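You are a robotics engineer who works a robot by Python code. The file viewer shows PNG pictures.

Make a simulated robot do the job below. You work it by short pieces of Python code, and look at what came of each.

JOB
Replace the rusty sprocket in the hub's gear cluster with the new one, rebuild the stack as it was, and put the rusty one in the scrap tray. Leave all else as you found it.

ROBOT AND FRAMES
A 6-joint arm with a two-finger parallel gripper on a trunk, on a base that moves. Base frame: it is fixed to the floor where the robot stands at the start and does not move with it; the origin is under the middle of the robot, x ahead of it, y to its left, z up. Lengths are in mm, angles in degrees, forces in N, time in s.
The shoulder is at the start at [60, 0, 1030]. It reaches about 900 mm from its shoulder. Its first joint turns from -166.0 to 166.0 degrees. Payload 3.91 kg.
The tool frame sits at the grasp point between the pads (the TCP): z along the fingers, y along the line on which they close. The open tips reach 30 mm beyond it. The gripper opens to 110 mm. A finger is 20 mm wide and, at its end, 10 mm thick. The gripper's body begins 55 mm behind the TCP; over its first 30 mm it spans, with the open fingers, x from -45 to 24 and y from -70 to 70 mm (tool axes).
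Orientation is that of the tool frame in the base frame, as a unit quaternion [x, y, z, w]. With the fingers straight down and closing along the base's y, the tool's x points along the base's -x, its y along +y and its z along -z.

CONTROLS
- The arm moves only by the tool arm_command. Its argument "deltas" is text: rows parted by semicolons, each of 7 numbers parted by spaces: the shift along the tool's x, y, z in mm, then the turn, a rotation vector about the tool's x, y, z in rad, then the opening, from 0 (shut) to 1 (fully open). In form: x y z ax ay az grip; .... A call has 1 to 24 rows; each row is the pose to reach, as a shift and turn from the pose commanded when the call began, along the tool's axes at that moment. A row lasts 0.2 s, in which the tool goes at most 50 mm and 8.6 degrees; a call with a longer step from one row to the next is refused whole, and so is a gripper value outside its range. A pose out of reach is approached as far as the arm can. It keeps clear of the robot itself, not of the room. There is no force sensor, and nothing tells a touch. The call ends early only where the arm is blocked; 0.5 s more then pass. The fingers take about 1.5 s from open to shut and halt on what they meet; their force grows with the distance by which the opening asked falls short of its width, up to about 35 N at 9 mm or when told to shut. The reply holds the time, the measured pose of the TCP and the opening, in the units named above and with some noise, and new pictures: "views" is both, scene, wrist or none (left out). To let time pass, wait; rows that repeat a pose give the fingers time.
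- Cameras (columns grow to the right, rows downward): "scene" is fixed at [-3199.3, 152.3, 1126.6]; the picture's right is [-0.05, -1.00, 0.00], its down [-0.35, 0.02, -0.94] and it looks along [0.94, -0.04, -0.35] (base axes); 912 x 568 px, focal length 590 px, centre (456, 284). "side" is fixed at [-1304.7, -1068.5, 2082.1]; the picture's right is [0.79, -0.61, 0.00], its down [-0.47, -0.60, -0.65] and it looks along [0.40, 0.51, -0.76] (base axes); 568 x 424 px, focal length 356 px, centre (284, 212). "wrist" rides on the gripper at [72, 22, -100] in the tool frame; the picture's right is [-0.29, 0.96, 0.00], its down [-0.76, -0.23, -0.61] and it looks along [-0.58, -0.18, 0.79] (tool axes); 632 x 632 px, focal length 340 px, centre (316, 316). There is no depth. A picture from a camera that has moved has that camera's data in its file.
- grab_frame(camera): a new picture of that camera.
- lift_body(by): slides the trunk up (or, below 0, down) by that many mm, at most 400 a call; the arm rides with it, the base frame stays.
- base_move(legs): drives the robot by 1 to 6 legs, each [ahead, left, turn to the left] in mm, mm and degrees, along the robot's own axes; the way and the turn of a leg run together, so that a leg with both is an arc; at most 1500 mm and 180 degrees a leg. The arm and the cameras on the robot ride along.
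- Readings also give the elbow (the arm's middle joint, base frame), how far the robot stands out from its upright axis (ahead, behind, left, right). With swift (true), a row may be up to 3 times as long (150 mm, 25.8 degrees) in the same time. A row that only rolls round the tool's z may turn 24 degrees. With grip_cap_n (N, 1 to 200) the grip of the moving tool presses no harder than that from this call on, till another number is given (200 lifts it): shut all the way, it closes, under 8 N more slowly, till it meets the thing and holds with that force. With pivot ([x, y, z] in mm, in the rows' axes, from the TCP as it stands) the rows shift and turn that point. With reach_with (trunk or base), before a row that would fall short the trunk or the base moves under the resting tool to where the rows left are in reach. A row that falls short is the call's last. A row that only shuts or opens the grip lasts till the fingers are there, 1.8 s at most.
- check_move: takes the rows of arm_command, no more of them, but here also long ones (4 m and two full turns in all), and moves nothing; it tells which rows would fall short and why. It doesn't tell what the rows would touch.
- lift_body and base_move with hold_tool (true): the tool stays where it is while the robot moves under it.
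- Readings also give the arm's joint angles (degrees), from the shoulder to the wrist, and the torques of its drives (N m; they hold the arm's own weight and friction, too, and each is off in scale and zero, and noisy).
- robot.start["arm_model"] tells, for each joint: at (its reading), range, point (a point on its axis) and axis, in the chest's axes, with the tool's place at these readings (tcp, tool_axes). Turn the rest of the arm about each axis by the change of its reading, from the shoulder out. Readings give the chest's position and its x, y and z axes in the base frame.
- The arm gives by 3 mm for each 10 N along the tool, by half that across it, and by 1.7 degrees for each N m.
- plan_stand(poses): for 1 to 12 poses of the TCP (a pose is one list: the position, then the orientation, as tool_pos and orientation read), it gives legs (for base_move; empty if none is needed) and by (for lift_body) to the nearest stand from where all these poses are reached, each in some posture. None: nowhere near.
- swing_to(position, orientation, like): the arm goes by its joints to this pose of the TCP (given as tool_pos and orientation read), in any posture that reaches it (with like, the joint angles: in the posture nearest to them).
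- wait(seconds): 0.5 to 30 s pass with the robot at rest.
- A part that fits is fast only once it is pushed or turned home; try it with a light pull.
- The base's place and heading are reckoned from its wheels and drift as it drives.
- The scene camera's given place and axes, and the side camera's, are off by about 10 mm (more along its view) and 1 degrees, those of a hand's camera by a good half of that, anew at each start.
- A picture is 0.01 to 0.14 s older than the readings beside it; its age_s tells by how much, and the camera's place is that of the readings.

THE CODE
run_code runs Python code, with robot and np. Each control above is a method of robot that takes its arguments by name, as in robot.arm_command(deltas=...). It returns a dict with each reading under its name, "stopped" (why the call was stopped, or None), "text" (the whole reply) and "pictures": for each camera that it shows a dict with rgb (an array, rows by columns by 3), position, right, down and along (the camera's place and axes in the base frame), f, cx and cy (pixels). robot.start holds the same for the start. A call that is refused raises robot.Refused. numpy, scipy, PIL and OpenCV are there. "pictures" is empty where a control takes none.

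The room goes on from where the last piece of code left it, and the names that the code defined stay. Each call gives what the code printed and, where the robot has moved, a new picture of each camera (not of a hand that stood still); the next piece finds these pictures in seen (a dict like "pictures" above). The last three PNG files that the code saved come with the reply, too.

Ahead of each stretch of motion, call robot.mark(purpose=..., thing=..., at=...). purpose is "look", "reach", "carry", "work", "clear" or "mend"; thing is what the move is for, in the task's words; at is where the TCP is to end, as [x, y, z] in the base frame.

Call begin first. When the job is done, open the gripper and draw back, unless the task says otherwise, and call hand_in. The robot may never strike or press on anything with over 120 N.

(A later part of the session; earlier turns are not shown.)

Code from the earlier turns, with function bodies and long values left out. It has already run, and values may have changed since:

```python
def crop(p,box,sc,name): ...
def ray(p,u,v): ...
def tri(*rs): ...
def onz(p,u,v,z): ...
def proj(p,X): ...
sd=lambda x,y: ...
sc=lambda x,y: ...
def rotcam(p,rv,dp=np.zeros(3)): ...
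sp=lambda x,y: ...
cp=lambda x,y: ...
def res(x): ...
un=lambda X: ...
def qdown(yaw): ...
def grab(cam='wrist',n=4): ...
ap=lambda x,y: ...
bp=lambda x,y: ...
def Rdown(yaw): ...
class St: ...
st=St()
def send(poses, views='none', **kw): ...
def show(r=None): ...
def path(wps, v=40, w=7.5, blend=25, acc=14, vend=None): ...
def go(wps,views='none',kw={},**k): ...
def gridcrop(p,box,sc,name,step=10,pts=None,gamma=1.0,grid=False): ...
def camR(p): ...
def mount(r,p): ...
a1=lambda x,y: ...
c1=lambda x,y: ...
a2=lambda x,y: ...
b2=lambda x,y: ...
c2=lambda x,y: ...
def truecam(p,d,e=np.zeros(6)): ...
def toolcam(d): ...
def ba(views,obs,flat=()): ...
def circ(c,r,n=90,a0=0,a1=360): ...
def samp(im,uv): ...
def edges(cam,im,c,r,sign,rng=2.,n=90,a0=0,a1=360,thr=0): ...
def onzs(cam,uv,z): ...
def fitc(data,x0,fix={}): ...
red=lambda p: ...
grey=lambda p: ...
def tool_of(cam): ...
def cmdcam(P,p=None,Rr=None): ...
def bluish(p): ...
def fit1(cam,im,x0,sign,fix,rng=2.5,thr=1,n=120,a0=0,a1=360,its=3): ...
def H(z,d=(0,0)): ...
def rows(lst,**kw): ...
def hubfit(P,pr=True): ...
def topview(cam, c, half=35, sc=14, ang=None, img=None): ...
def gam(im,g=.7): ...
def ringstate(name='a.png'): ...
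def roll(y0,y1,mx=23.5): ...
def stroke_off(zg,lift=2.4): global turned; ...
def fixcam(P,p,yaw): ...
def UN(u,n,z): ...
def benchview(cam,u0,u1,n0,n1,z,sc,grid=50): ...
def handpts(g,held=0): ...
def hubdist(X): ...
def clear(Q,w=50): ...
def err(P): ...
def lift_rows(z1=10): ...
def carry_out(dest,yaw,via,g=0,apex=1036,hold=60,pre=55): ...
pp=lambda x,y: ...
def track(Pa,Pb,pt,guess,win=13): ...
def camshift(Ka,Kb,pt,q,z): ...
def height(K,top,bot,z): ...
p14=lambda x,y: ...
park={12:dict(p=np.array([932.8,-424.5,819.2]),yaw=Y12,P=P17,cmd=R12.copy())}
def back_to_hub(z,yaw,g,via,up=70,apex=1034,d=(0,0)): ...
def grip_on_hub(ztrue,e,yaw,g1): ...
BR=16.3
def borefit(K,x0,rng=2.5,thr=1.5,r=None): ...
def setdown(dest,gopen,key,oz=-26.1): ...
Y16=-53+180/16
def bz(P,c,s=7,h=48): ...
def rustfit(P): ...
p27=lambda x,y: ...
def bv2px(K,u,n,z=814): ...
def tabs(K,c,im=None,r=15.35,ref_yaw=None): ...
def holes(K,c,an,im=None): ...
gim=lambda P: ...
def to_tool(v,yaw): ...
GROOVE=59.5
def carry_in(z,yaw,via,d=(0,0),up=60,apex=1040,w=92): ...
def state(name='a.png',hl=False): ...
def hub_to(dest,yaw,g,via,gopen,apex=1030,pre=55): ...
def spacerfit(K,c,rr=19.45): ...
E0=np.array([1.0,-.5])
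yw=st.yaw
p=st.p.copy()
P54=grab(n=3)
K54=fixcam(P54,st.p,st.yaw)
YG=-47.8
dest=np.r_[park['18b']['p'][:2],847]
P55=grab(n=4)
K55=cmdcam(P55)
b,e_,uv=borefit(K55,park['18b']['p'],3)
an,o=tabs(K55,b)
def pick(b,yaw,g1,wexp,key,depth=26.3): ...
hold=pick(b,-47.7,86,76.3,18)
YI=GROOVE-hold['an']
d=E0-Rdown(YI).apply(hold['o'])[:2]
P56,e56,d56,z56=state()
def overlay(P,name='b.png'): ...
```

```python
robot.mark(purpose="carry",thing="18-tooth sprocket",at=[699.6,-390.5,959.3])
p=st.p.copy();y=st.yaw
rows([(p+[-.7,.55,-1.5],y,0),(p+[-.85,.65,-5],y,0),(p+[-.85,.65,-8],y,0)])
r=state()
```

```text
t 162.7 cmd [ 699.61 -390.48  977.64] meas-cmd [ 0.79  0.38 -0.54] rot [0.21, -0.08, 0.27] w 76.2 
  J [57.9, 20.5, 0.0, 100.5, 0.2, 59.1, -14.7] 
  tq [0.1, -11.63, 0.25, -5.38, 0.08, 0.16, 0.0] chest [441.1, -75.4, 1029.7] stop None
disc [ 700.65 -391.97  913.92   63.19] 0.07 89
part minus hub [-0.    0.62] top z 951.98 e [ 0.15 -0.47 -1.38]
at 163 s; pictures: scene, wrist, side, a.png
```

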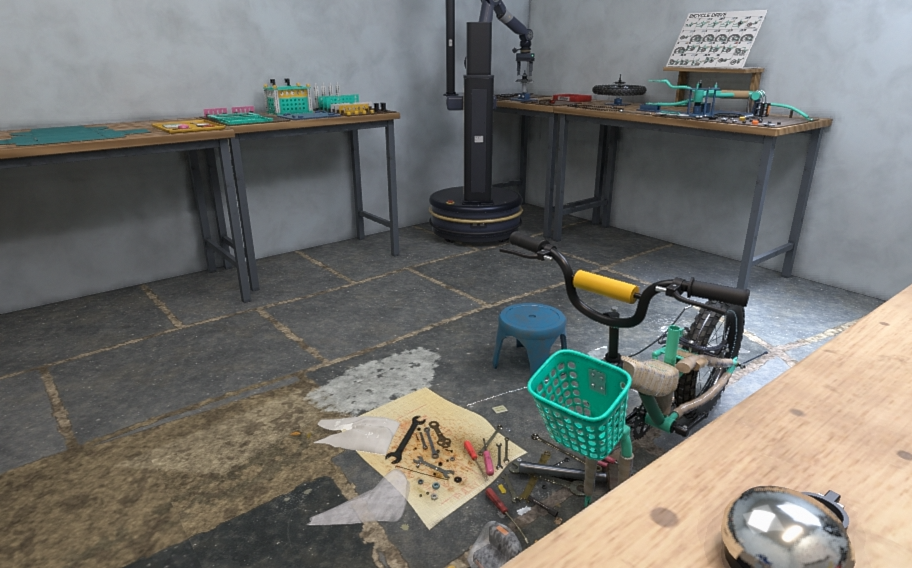

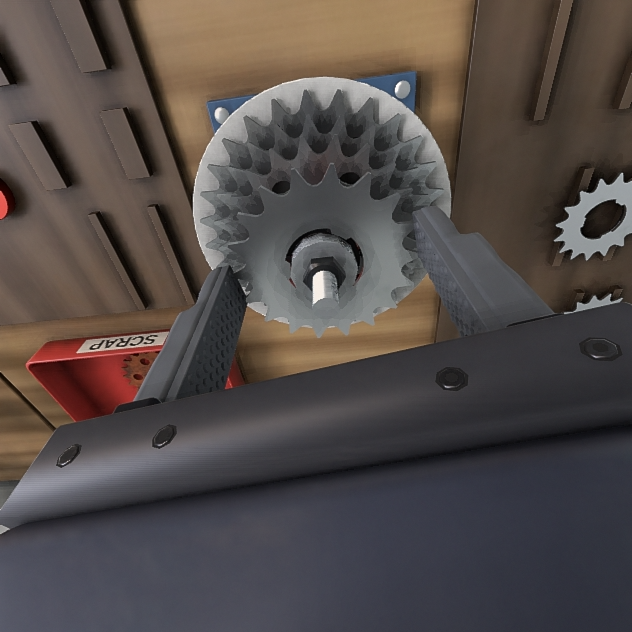

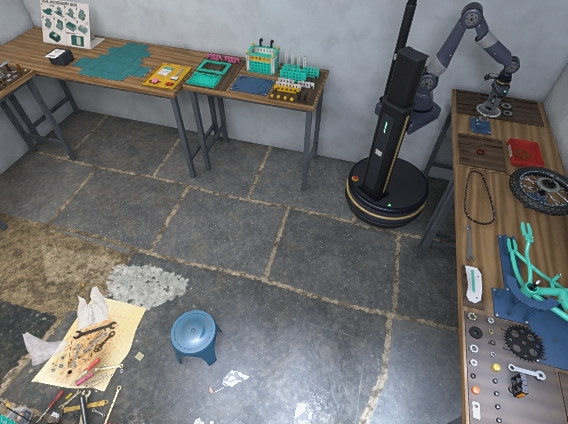

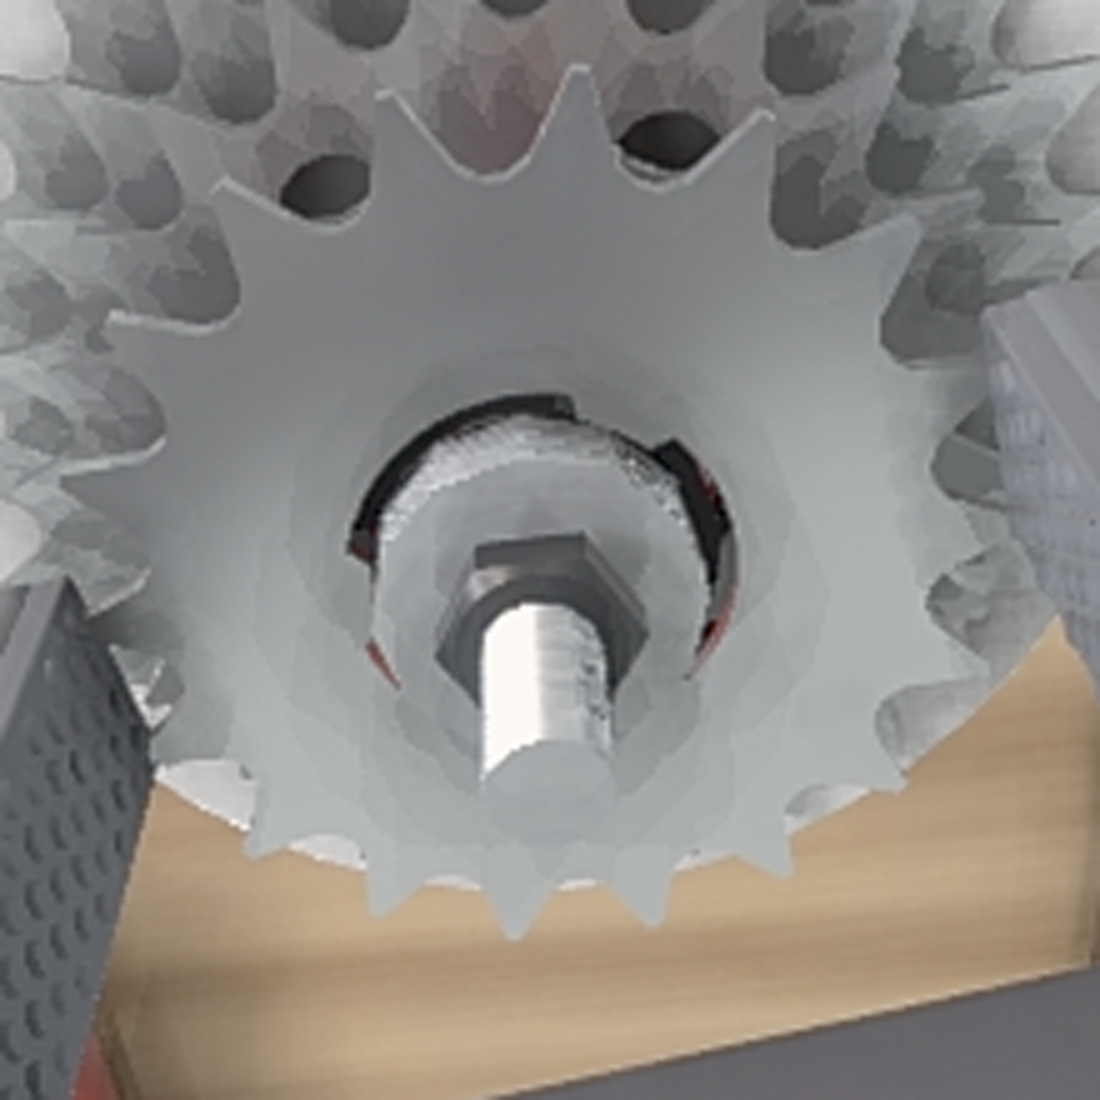

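```python
p=st.p.copy();y=st.yaw
rows([(p+[0,-.4,-2],y,0),(p+[0,-.45,-5],y,0),(p+[0,-.45,-8.5],y,0)])
r=state()
```

```text
t 163.8 cmd [ 699.61 -390.93  969.14] meas-cmd [ 0.99 -0.07  0.06] rot [0.15, 0.06, 0.27] w 76.2 
  J [57.8, 21.4, 0.0, 101.0, 0.2, 57.7, -14.6] 
  tq [-0.47, -12.17, 0.01, -5.12, 0.16, 0.14, -0.01] chest [441.1, -75.4, 1029.7] stop None
disc [ 700.21 -392.2   913.72   63.19] 0.07 98
part minus hub [0.44 0.4 ] top z 943.68 e [-0.29 -0.7  -1.58]
at 164 s; pictures: scene, wrist, side, a.png
```

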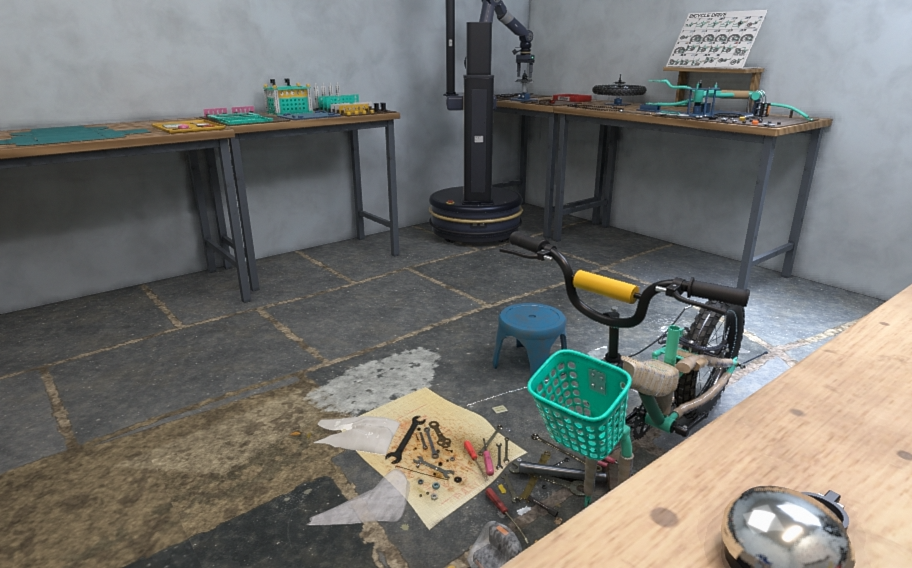

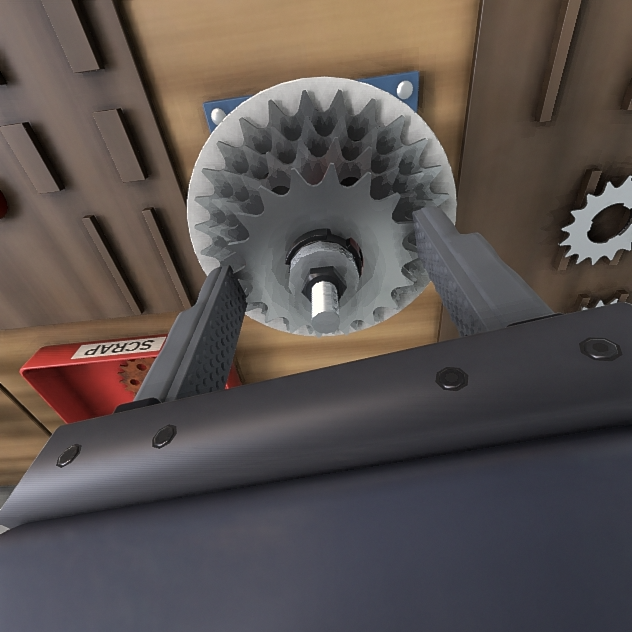

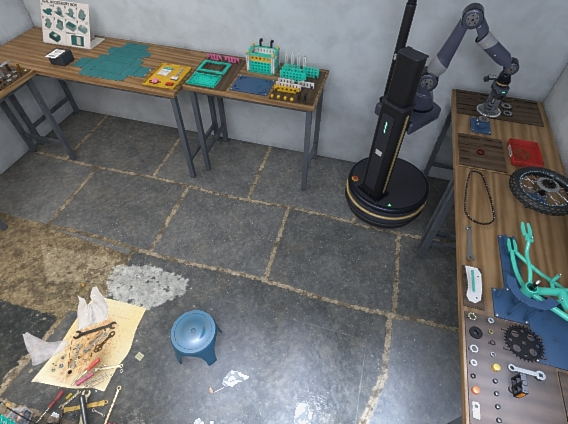

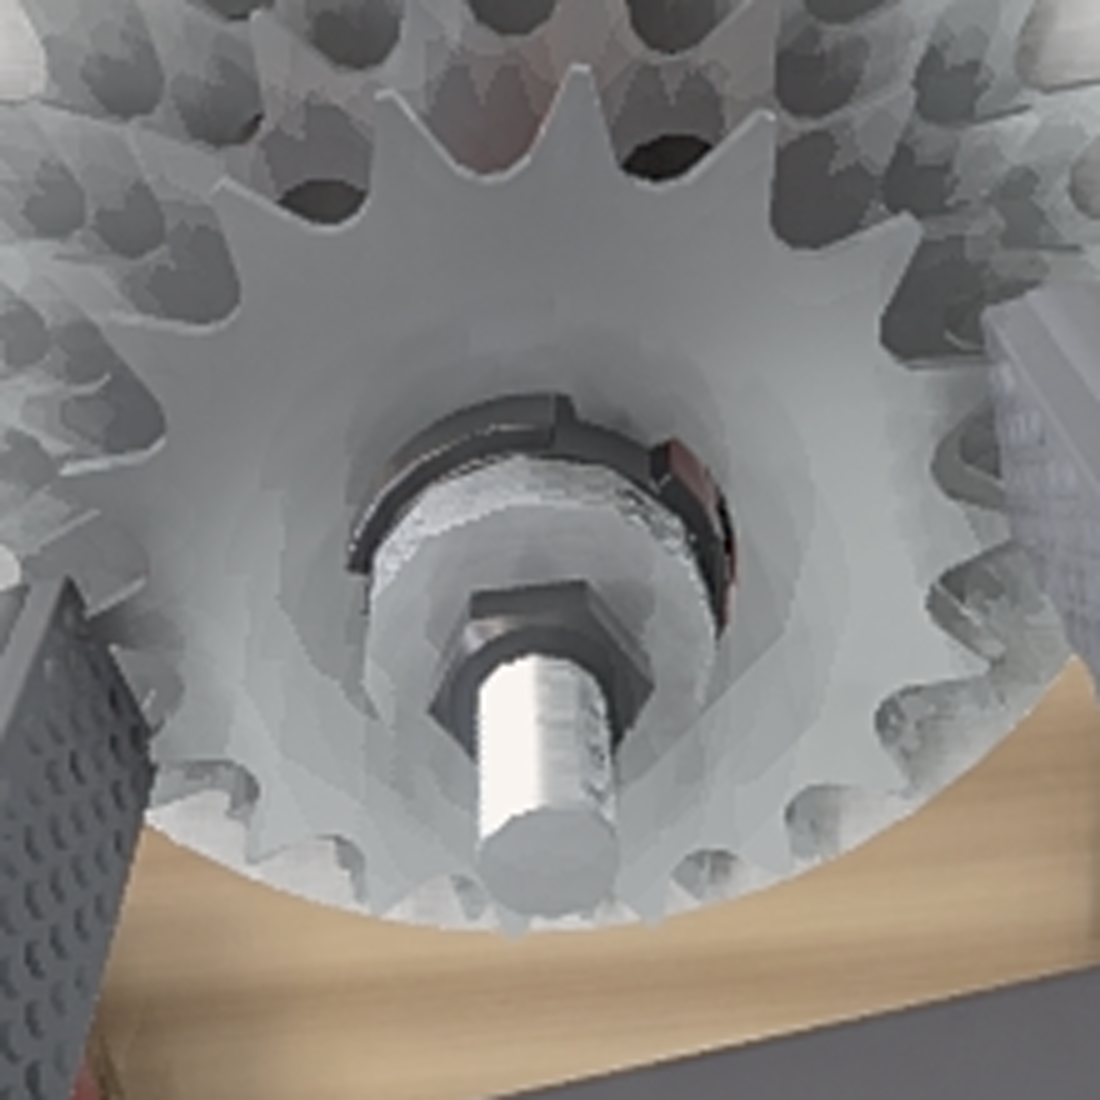

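```python
p=st.p.copy();y=st.yaw
rows([(p+[-.2,-.2,-3.5],y,0),(p+[-.3,-.25,-8],y,0),(p+[-.3,-.25,-10.7],y,0)])
r=state()
```

```text
t 164.6 cmd [ 699.31 -391.18  958.44] meas-cmd [-0.41  0.18  0.16] rot [0.21, -0.08, 0.27] w 76.2 
  J [57.9, 22.5, 0.0, 101.8, 0.2, 55.8, -14.8] 
  tq [0.07, -11.93, 0.11, -5.25, 0.1, 0.13, -0.03] chest [441.1, -75.4, 1029.7] stop None
disc [ 700.3  -392.04  913.8    63.19] 0.08 97
part minus hub [ 0.05 -0.01] top z 932.90 e [-0.2  -0.54 -1.5 ]
at 165 s; pictures: scene, wrist, side, a.png
```

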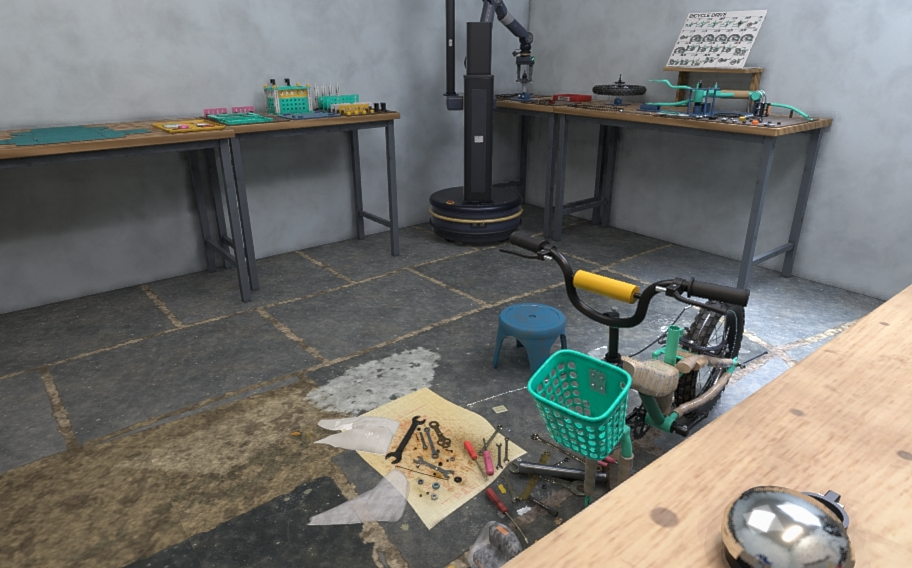

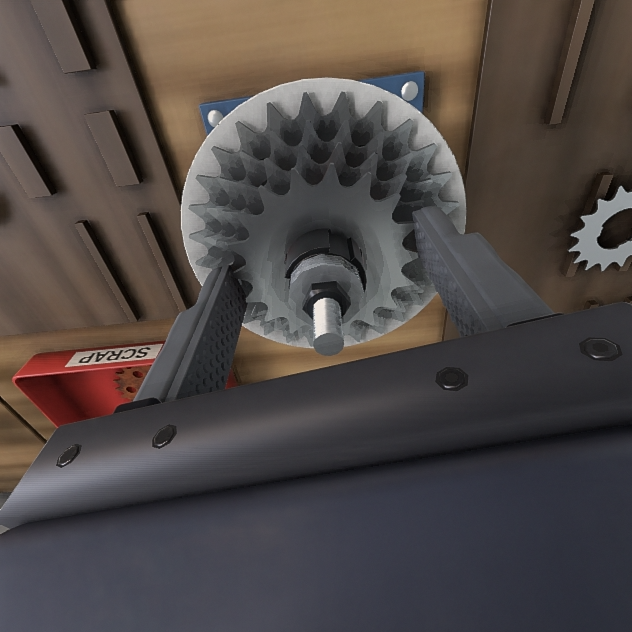

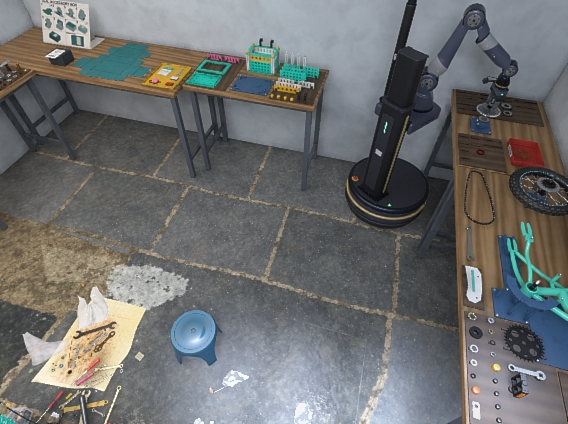

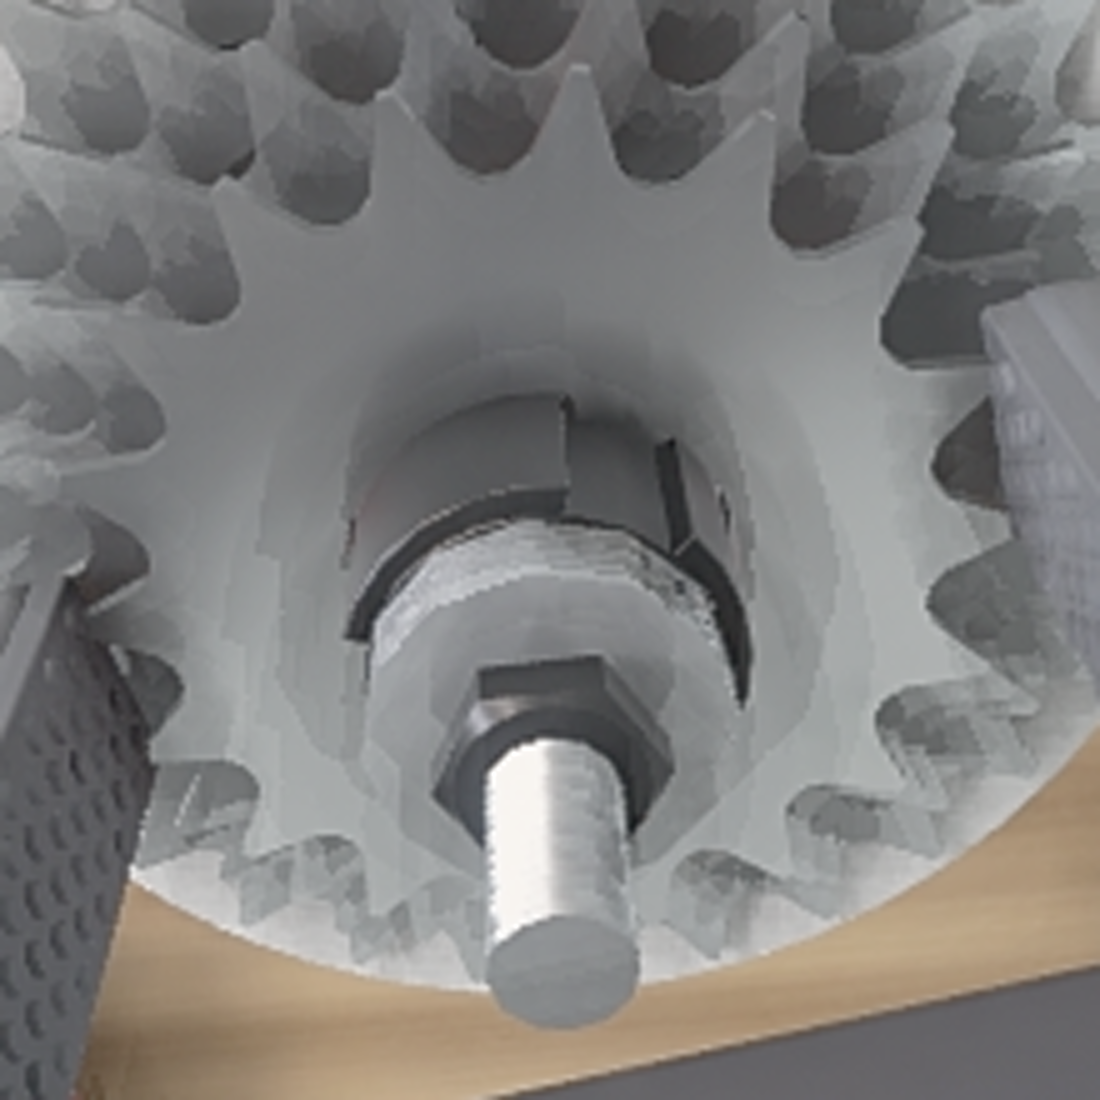

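```python
robot.mark(purpose="clear",thing="18-tooth sprocket",at=st.p.round(1).tolist())
rows([(st.p.copy(),st.yaw,88)])
P=grab(n=3);gridcrop(P,(216,150,436,370),5,'b.png',gamma=.6);P18=P;err(P)
dest=park[16]['p']+[0,0,60.5]
robot.mark(purpose="reach",thing="16-tooth sprocket",at=(park[16]['p']+[0,0,26.3]).round(1).tolist())
hub_to(dest,Y16,86,UN(490,785,1010),88)
P=grab(n=4);K=cmdcam(P)
b,e_,uv=borefit(K,park[16]['p'],3);an,o=tabs(K,b);print(b,e_,len(uv),an,o)
c0=proj(K,b[None])[0].astype(int)
gridcrop(P,(c0[0]-110,c0[1]-110,c0[0]+110,c0[1]+110),5,'a.png',gamma=.6,pts=[((0,255,0),uv)])
```

```text
t 165.2 cmd [ 699.31 -391.18  958.44] meas-cmd [-0.21 -0.02 -0.14] rot [0.21, -0.08, 0.27] w 88.3 
  J [57.9, 22.6, 0.0, 101.7, 0.2, 55.8, -14.8] 
  tq [0.44, -11.86, 0.36, -5.36, 0.08, 0.19, -0.04] chest [441.1, -75.3, 1029.7] stop None
disc [ 700.18 -391.82  914.06   63.19] 0.08 99
13 clear [84 19 77]
t 168.8 cmd [ 915.36 -308.08  878.49] meas-cmd [-0.86  1.48  0.11] rot [0.19, 0.17, 0.38] w 86.4 
  J [29.3, 43.5, 0.0, 84.5, 0.1, 52.2, 12.2] 
  tq [0.71, -17.9, 0.03, -4.56, 0.13, 0.26, -0.1] chest [440.3, -76.6, 1031.4] stop None
[ 914.23 -309.63  817.52] 0.058636748060092 135 58.965539392199595 [[ 59.17  29.26]
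 [179.14  29.64]
 [298.59  29.19]]
at 169 s; pictures: scene, wrist, side, b.png, a.png
```

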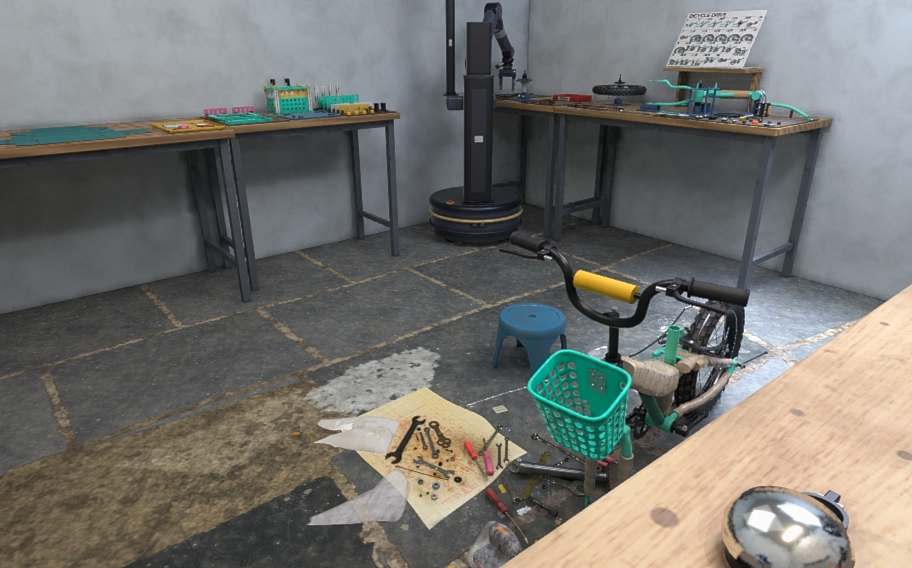

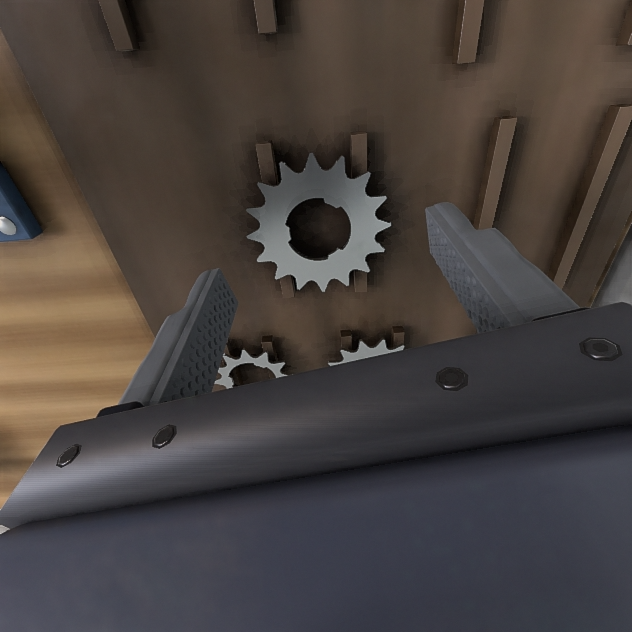

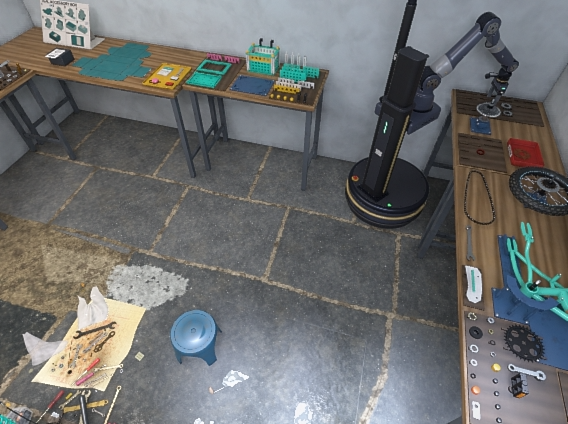

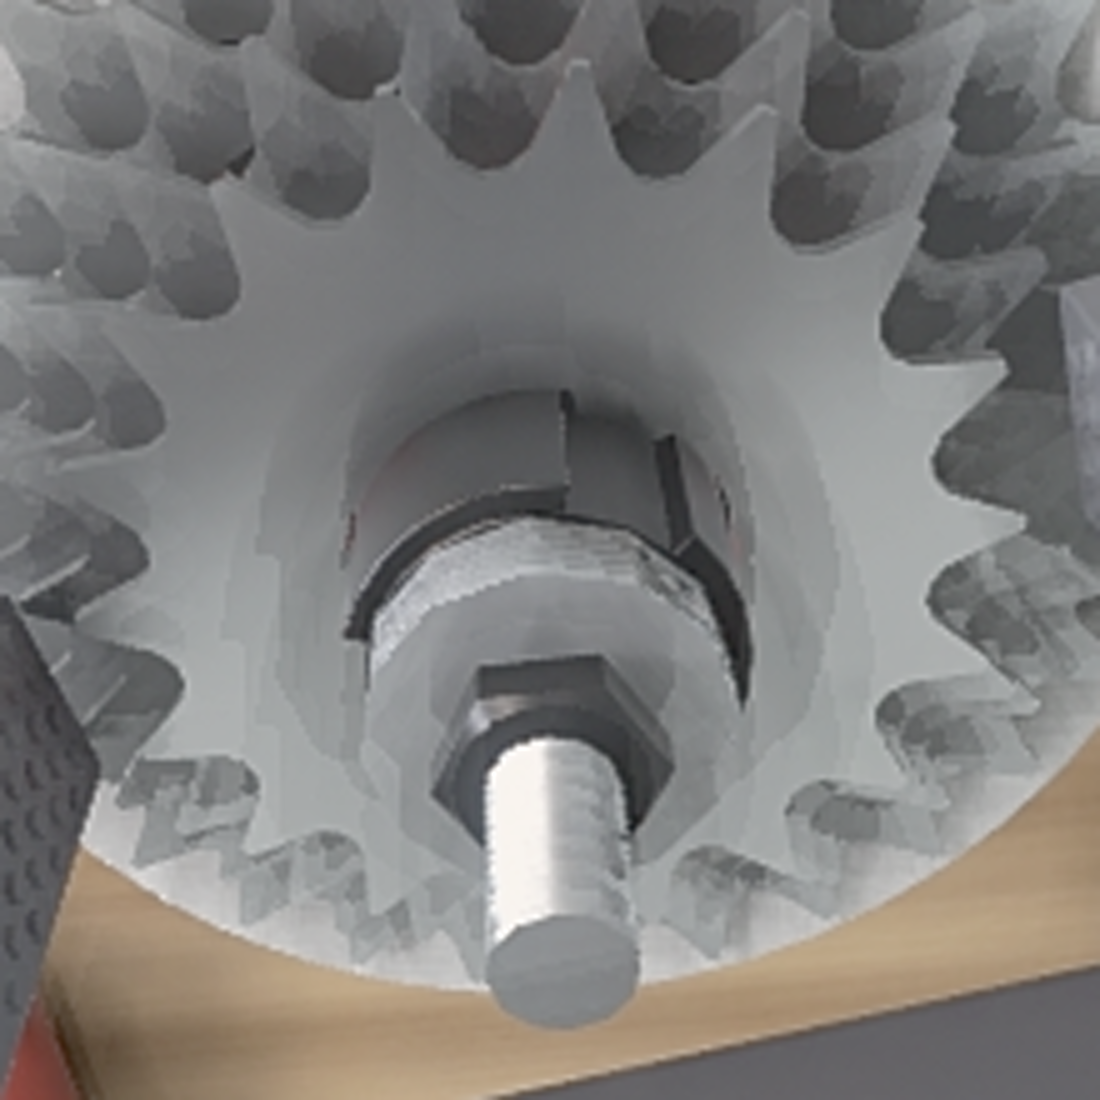

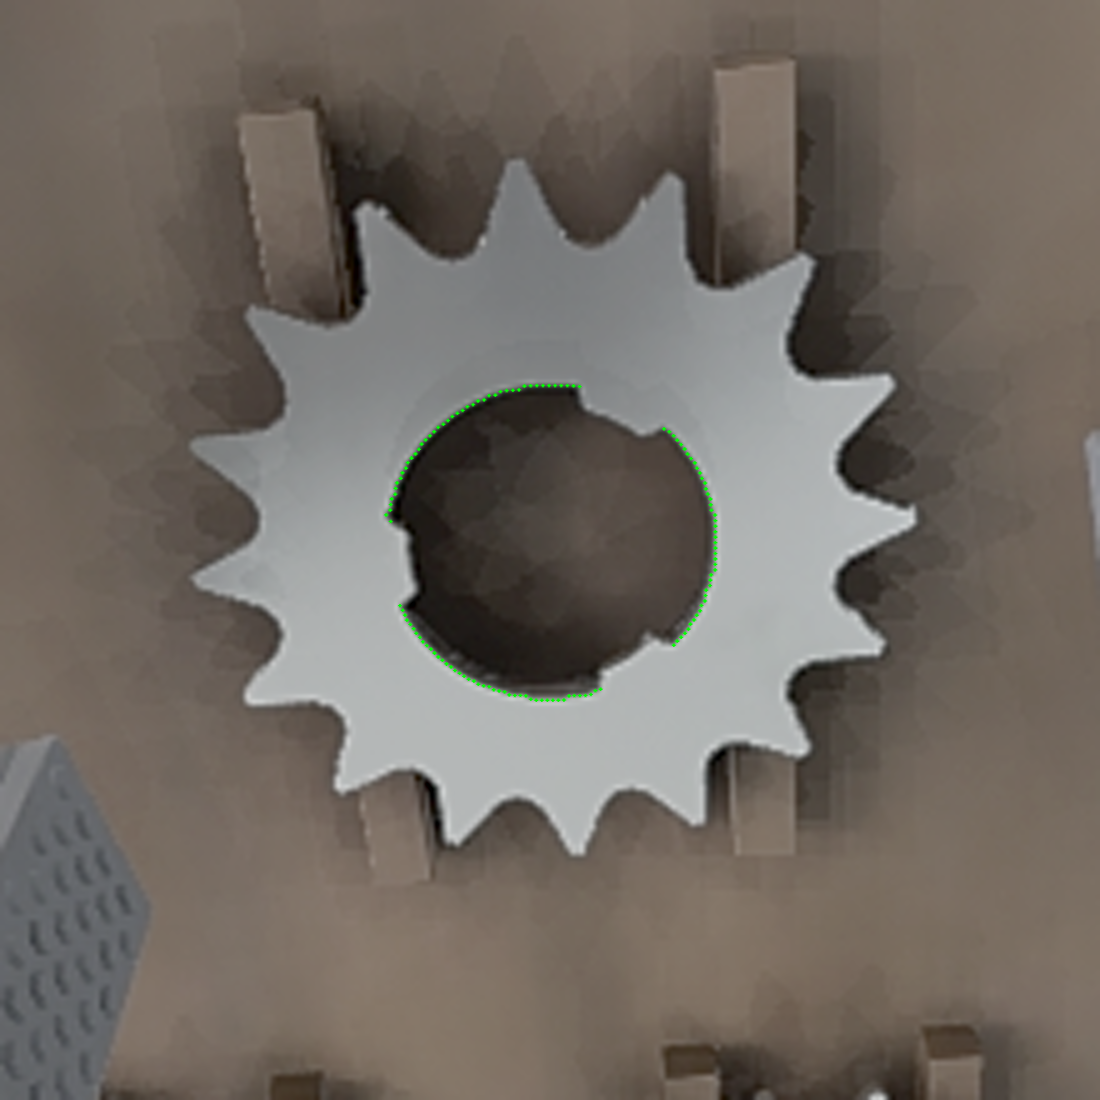

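```python
def spcrop(P,c,name='b.png',g=.4,z=14,h=38):
    K=cmdcam(P);c0=proj(K,np.array(c)[None])[0].astype(int)
    gridcrop(P,(c0[0]-h,c0[1]-h,c0[0]+h,c0[1]+h),z,name,gamma=g,pts=[((0,255,0),proj(K,circ(np.array(c)-[0,0,1.8],BR,48))),((255,0,0),proj(K,circ(np.array(c)-[0,0,4.8],BR,48)))])
spcrop(P,b,'b.png')
G=np.r_[b[:2],b[2]+26.3];p0=st.p.copy();y=Y16+(an-59.5)*0
rows([(np.r_[G[:2],p0[2]-10],y,83),(np.r_[G[:2],G[2]+7],y,79),(G,y,77)])
P=grab(n=4);K=cmdcam(P)
b2,e_,uv=borefit(K,b,3);an,o=tabs(K,b2);print(b2,b2-st.p,to_tool(b2-st.p,st.yaw),e_,len(uv),an,o)
spcrop(P,b2,'a.png',h=46,z=12)
```

```text
t 170.1 cmd [ 914.23 -309.63  843.82] meas-cmd [-1.23  1.03 -0.22] rot [0.25, 0.03, 0.42] w 77.4 
  J [29.6, 47.4, 0.0, 85.3, 0.3, 47.5, 11.7] 
  tq [0.18, -18.37, 0.12, -4.69, 0.05, 0.25, -0.04] chest [440.4, -76.7, 1031.4] stop None
[ 914.65 -308.9   817.36] [  0.42   0.74 -26.46] [ 0.18  0.83 26.46] 0.05040989454078115 135 59.12598659591483 [[ 59.21  28.85]
 [179.09  29.49]
 [299.09  28.94]]
at 170 s; pictures: scene, wrist, side, b.png, a.png
```

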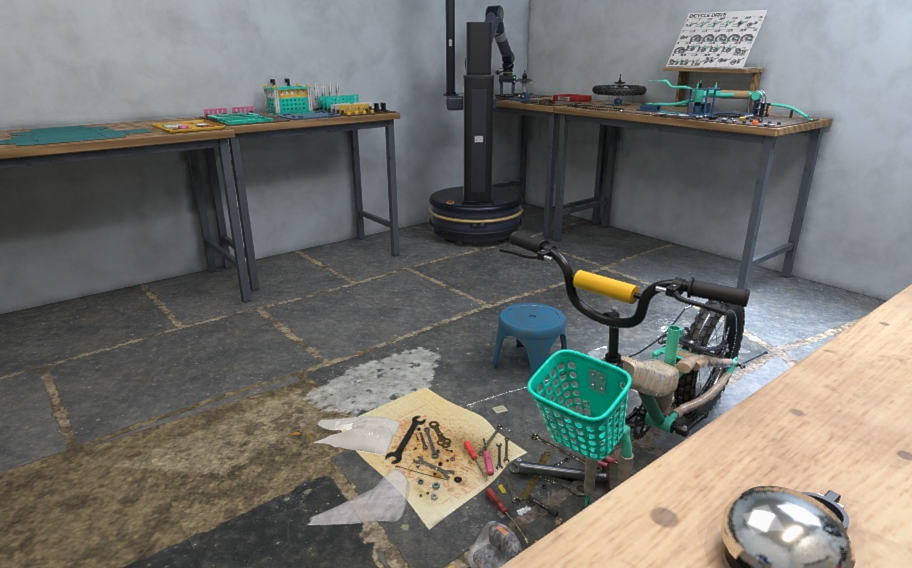

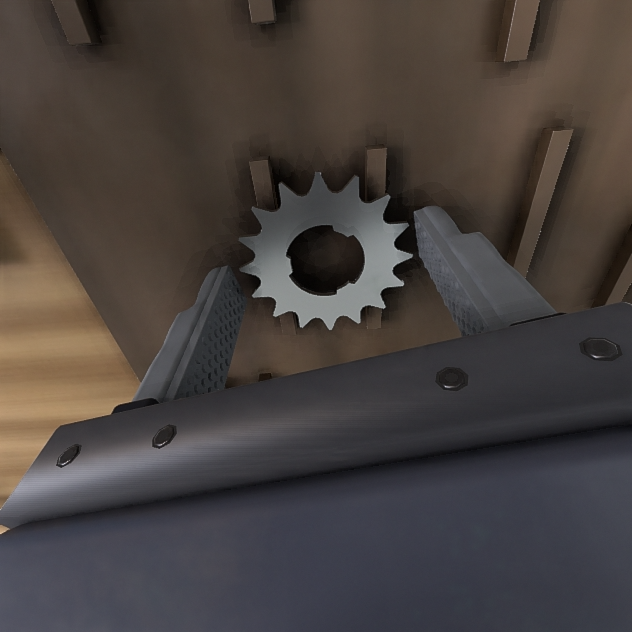

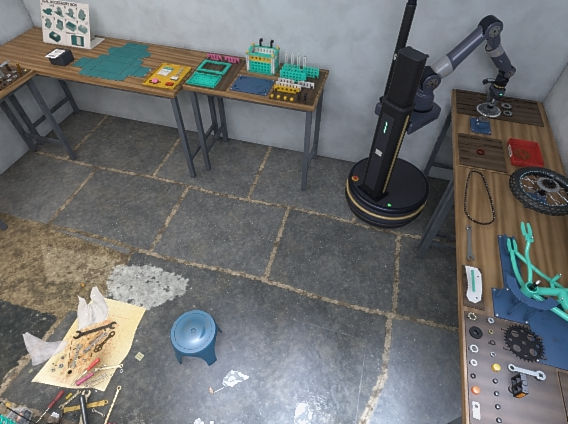

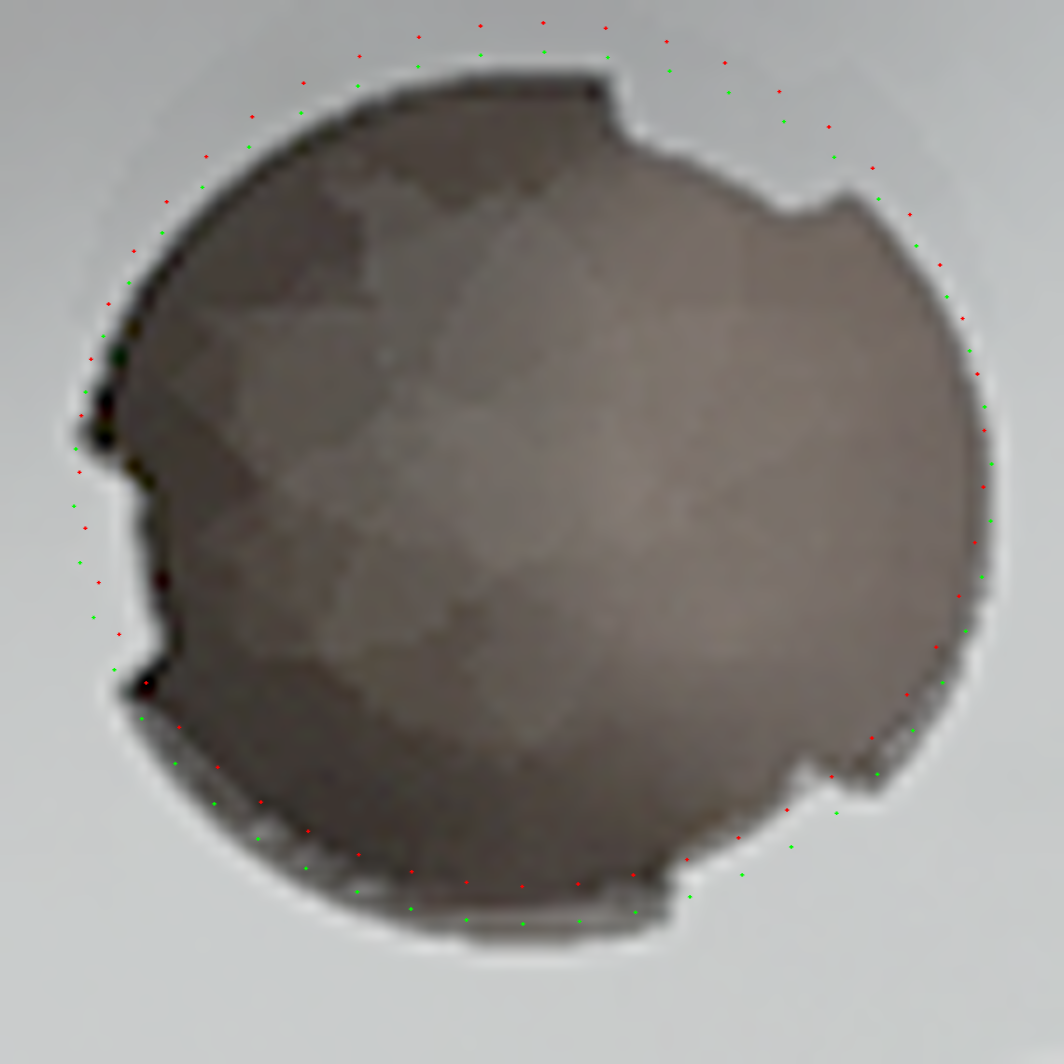

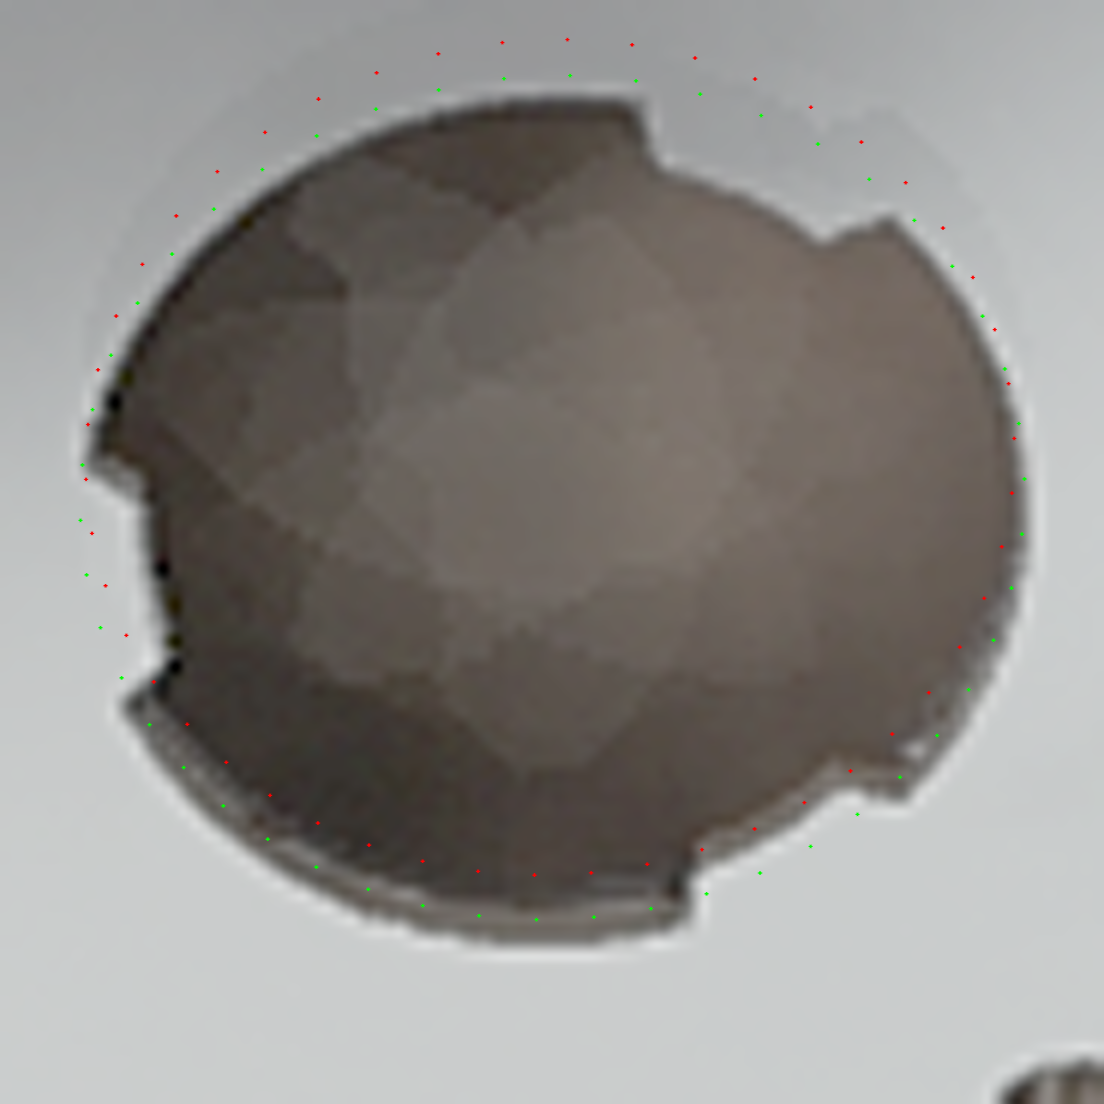

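```python
def shut(b2,wexp,yoff=.08,depth=26.4):
    t=to_tool(b2-st.p,st.yaw);G=st.p+st.R.apply([0,t[1]-yoff,t[2]-depth])
    rows([(G,st.yaw,st.g-3.2),(G,st.yaw,0)])
    P=grab(n=4);K=cmdcam(P)
    bb,e_,uv=borefit(K,b2,2.5);an,o=tabs(K,bb);print('in hand',to_tool(bb-st.p,st.yaw),round(e_,3),'moved',bb-b2,'an',an,'w',st.r['width'])
    assert abs(st.r['width']-wexp)<1.6
    spcrop(P,bb,'a.png',h=46,z=12)
    return dict(o=to_tool(bb-st.p,st.yaw),an=an-st.yaw,P=P,K=K)
hold=shut(b2,67.9)
```

```text
t 171.3 cmd [ 914.73 -309.08  843.76] meas-cmd [0.77 1.28 0.44] rot [0.3, 0.13, 0.42] w 67.9 
  J [29.5, 47.6, 0.0, 85.0, 0.2, 47.7, 11.9] 
  tq [0.2, -17.95, 0.2, -4.47, 0.08, 0.12, -0.07] chest [440.3, -76.7, 1031.4] stop None
in hand [ 0.96  0.11 26.01] 0.044 moved [-0.57  0.55  0.39] an 59.05228234266246 w 67.9
at 171 s; pictures: scene, wrist, side, a.png
```

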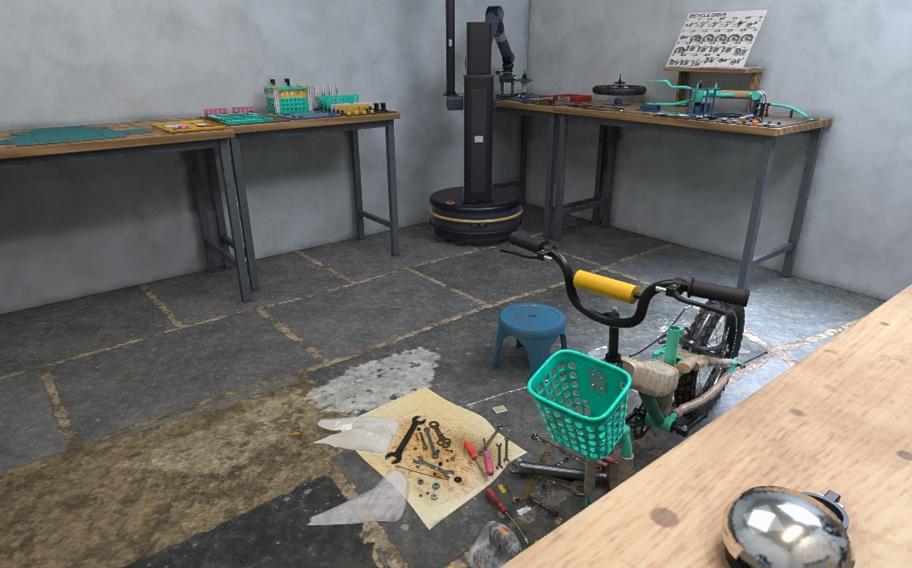

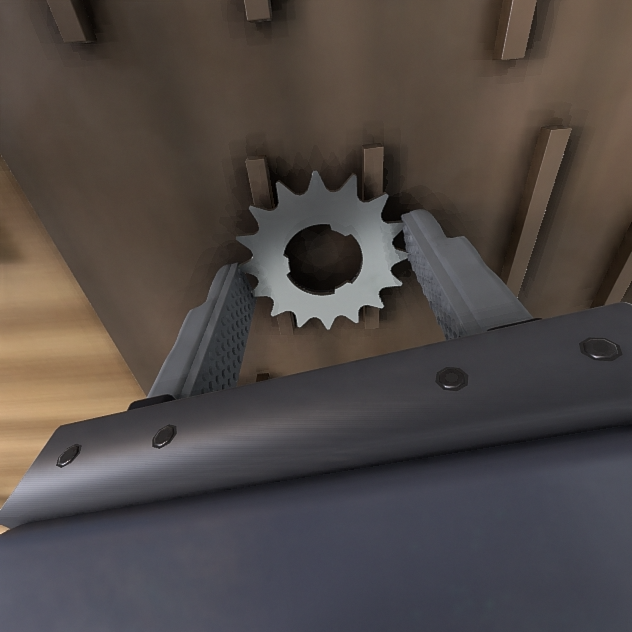

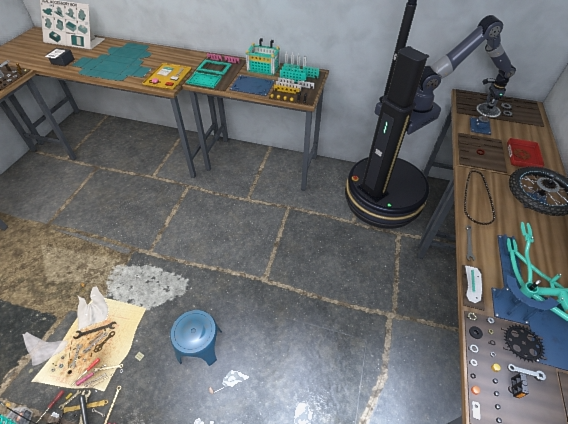

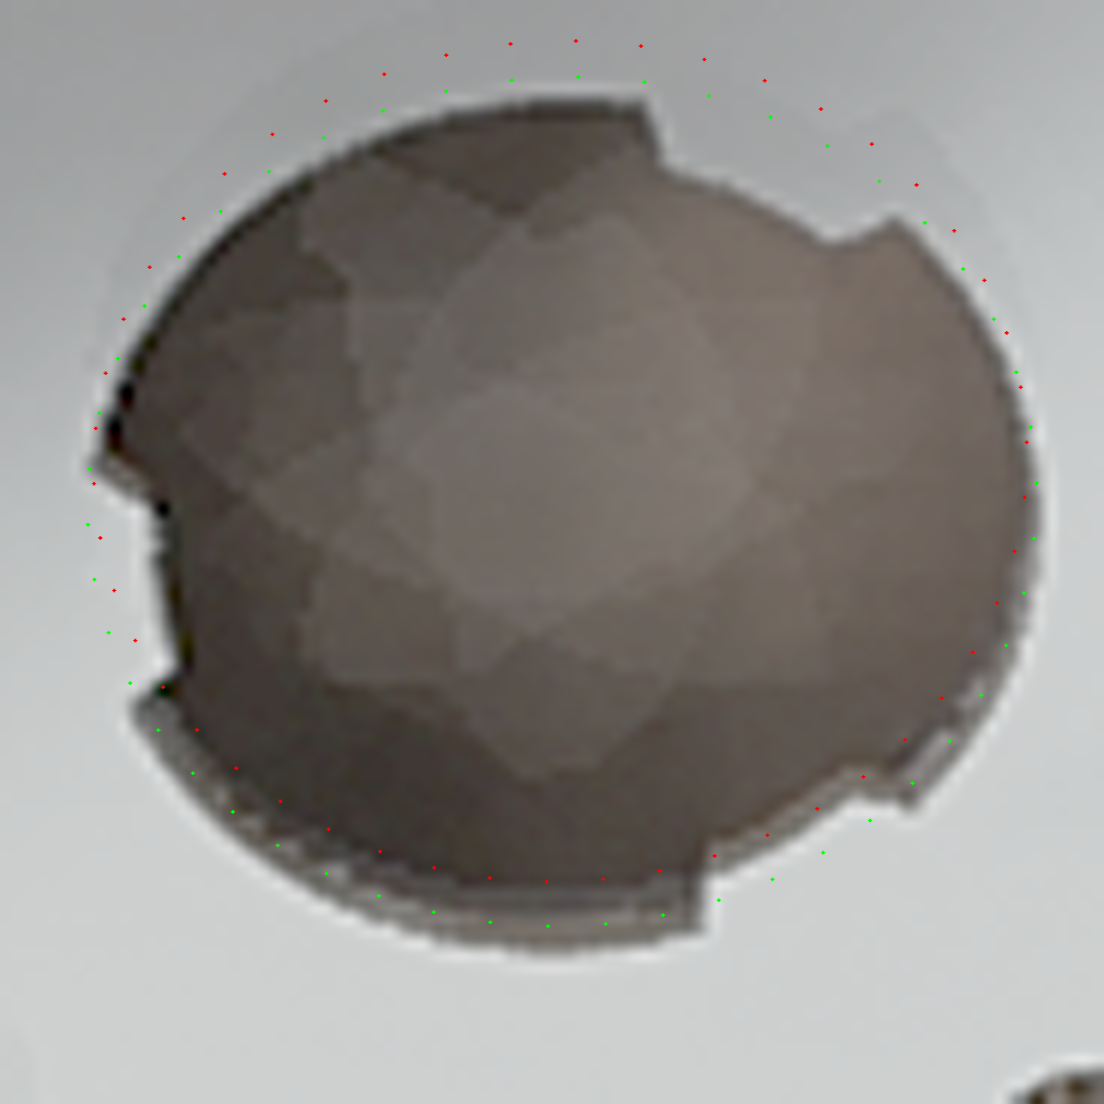

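```python
robot.mark(purpose="carry",thing="16-tooth sprocket with its spacer",at=H(963.5).round(1).tolist())
p=st.p.copy();y=st.yaw
rows([(p+[0,0,4],y,0),(p+[0,0,14],y,0),(p+[0,0,30],y,0),(p+[0,0,42],y,0)])
P=grab(n=5);K=cmdcam(P);c=st.p+st.R.apply(hold['o'])
bb,e_,uv=borefit(K,c,2.5);an,o=tabs(K,bb);print('in hand',to_tool(bb-st.p,st.yaw),round(e_,3),'an',an)
spcrop(P,bb,'a.png',h=46,z=12)
gridcrop(P,(216,120,436,340),5,'b.png',gamma=.5)
```

```text
t 172.6 cmd [ 914.73 -309.08  885.76] meas-cmd [ 0.07  0.38 -0.86] rot [0.3, 0.13, 0.42] w 67.9 
  J [29.6, 42.8, 0.0, 84.4, 0.2, 53.0, 11.8] 
  tq [0.15, -17.2, 0.26, -5.31, 0.09, 0.27, -0.04] chest [440.4, -76.6, 1031.4] stop None
in hand [ 1.07  0.1  25.86] 0.052 an 59.045281627813324
at 173 s; pictures: scene, wrist, side, a.png, b.png
```

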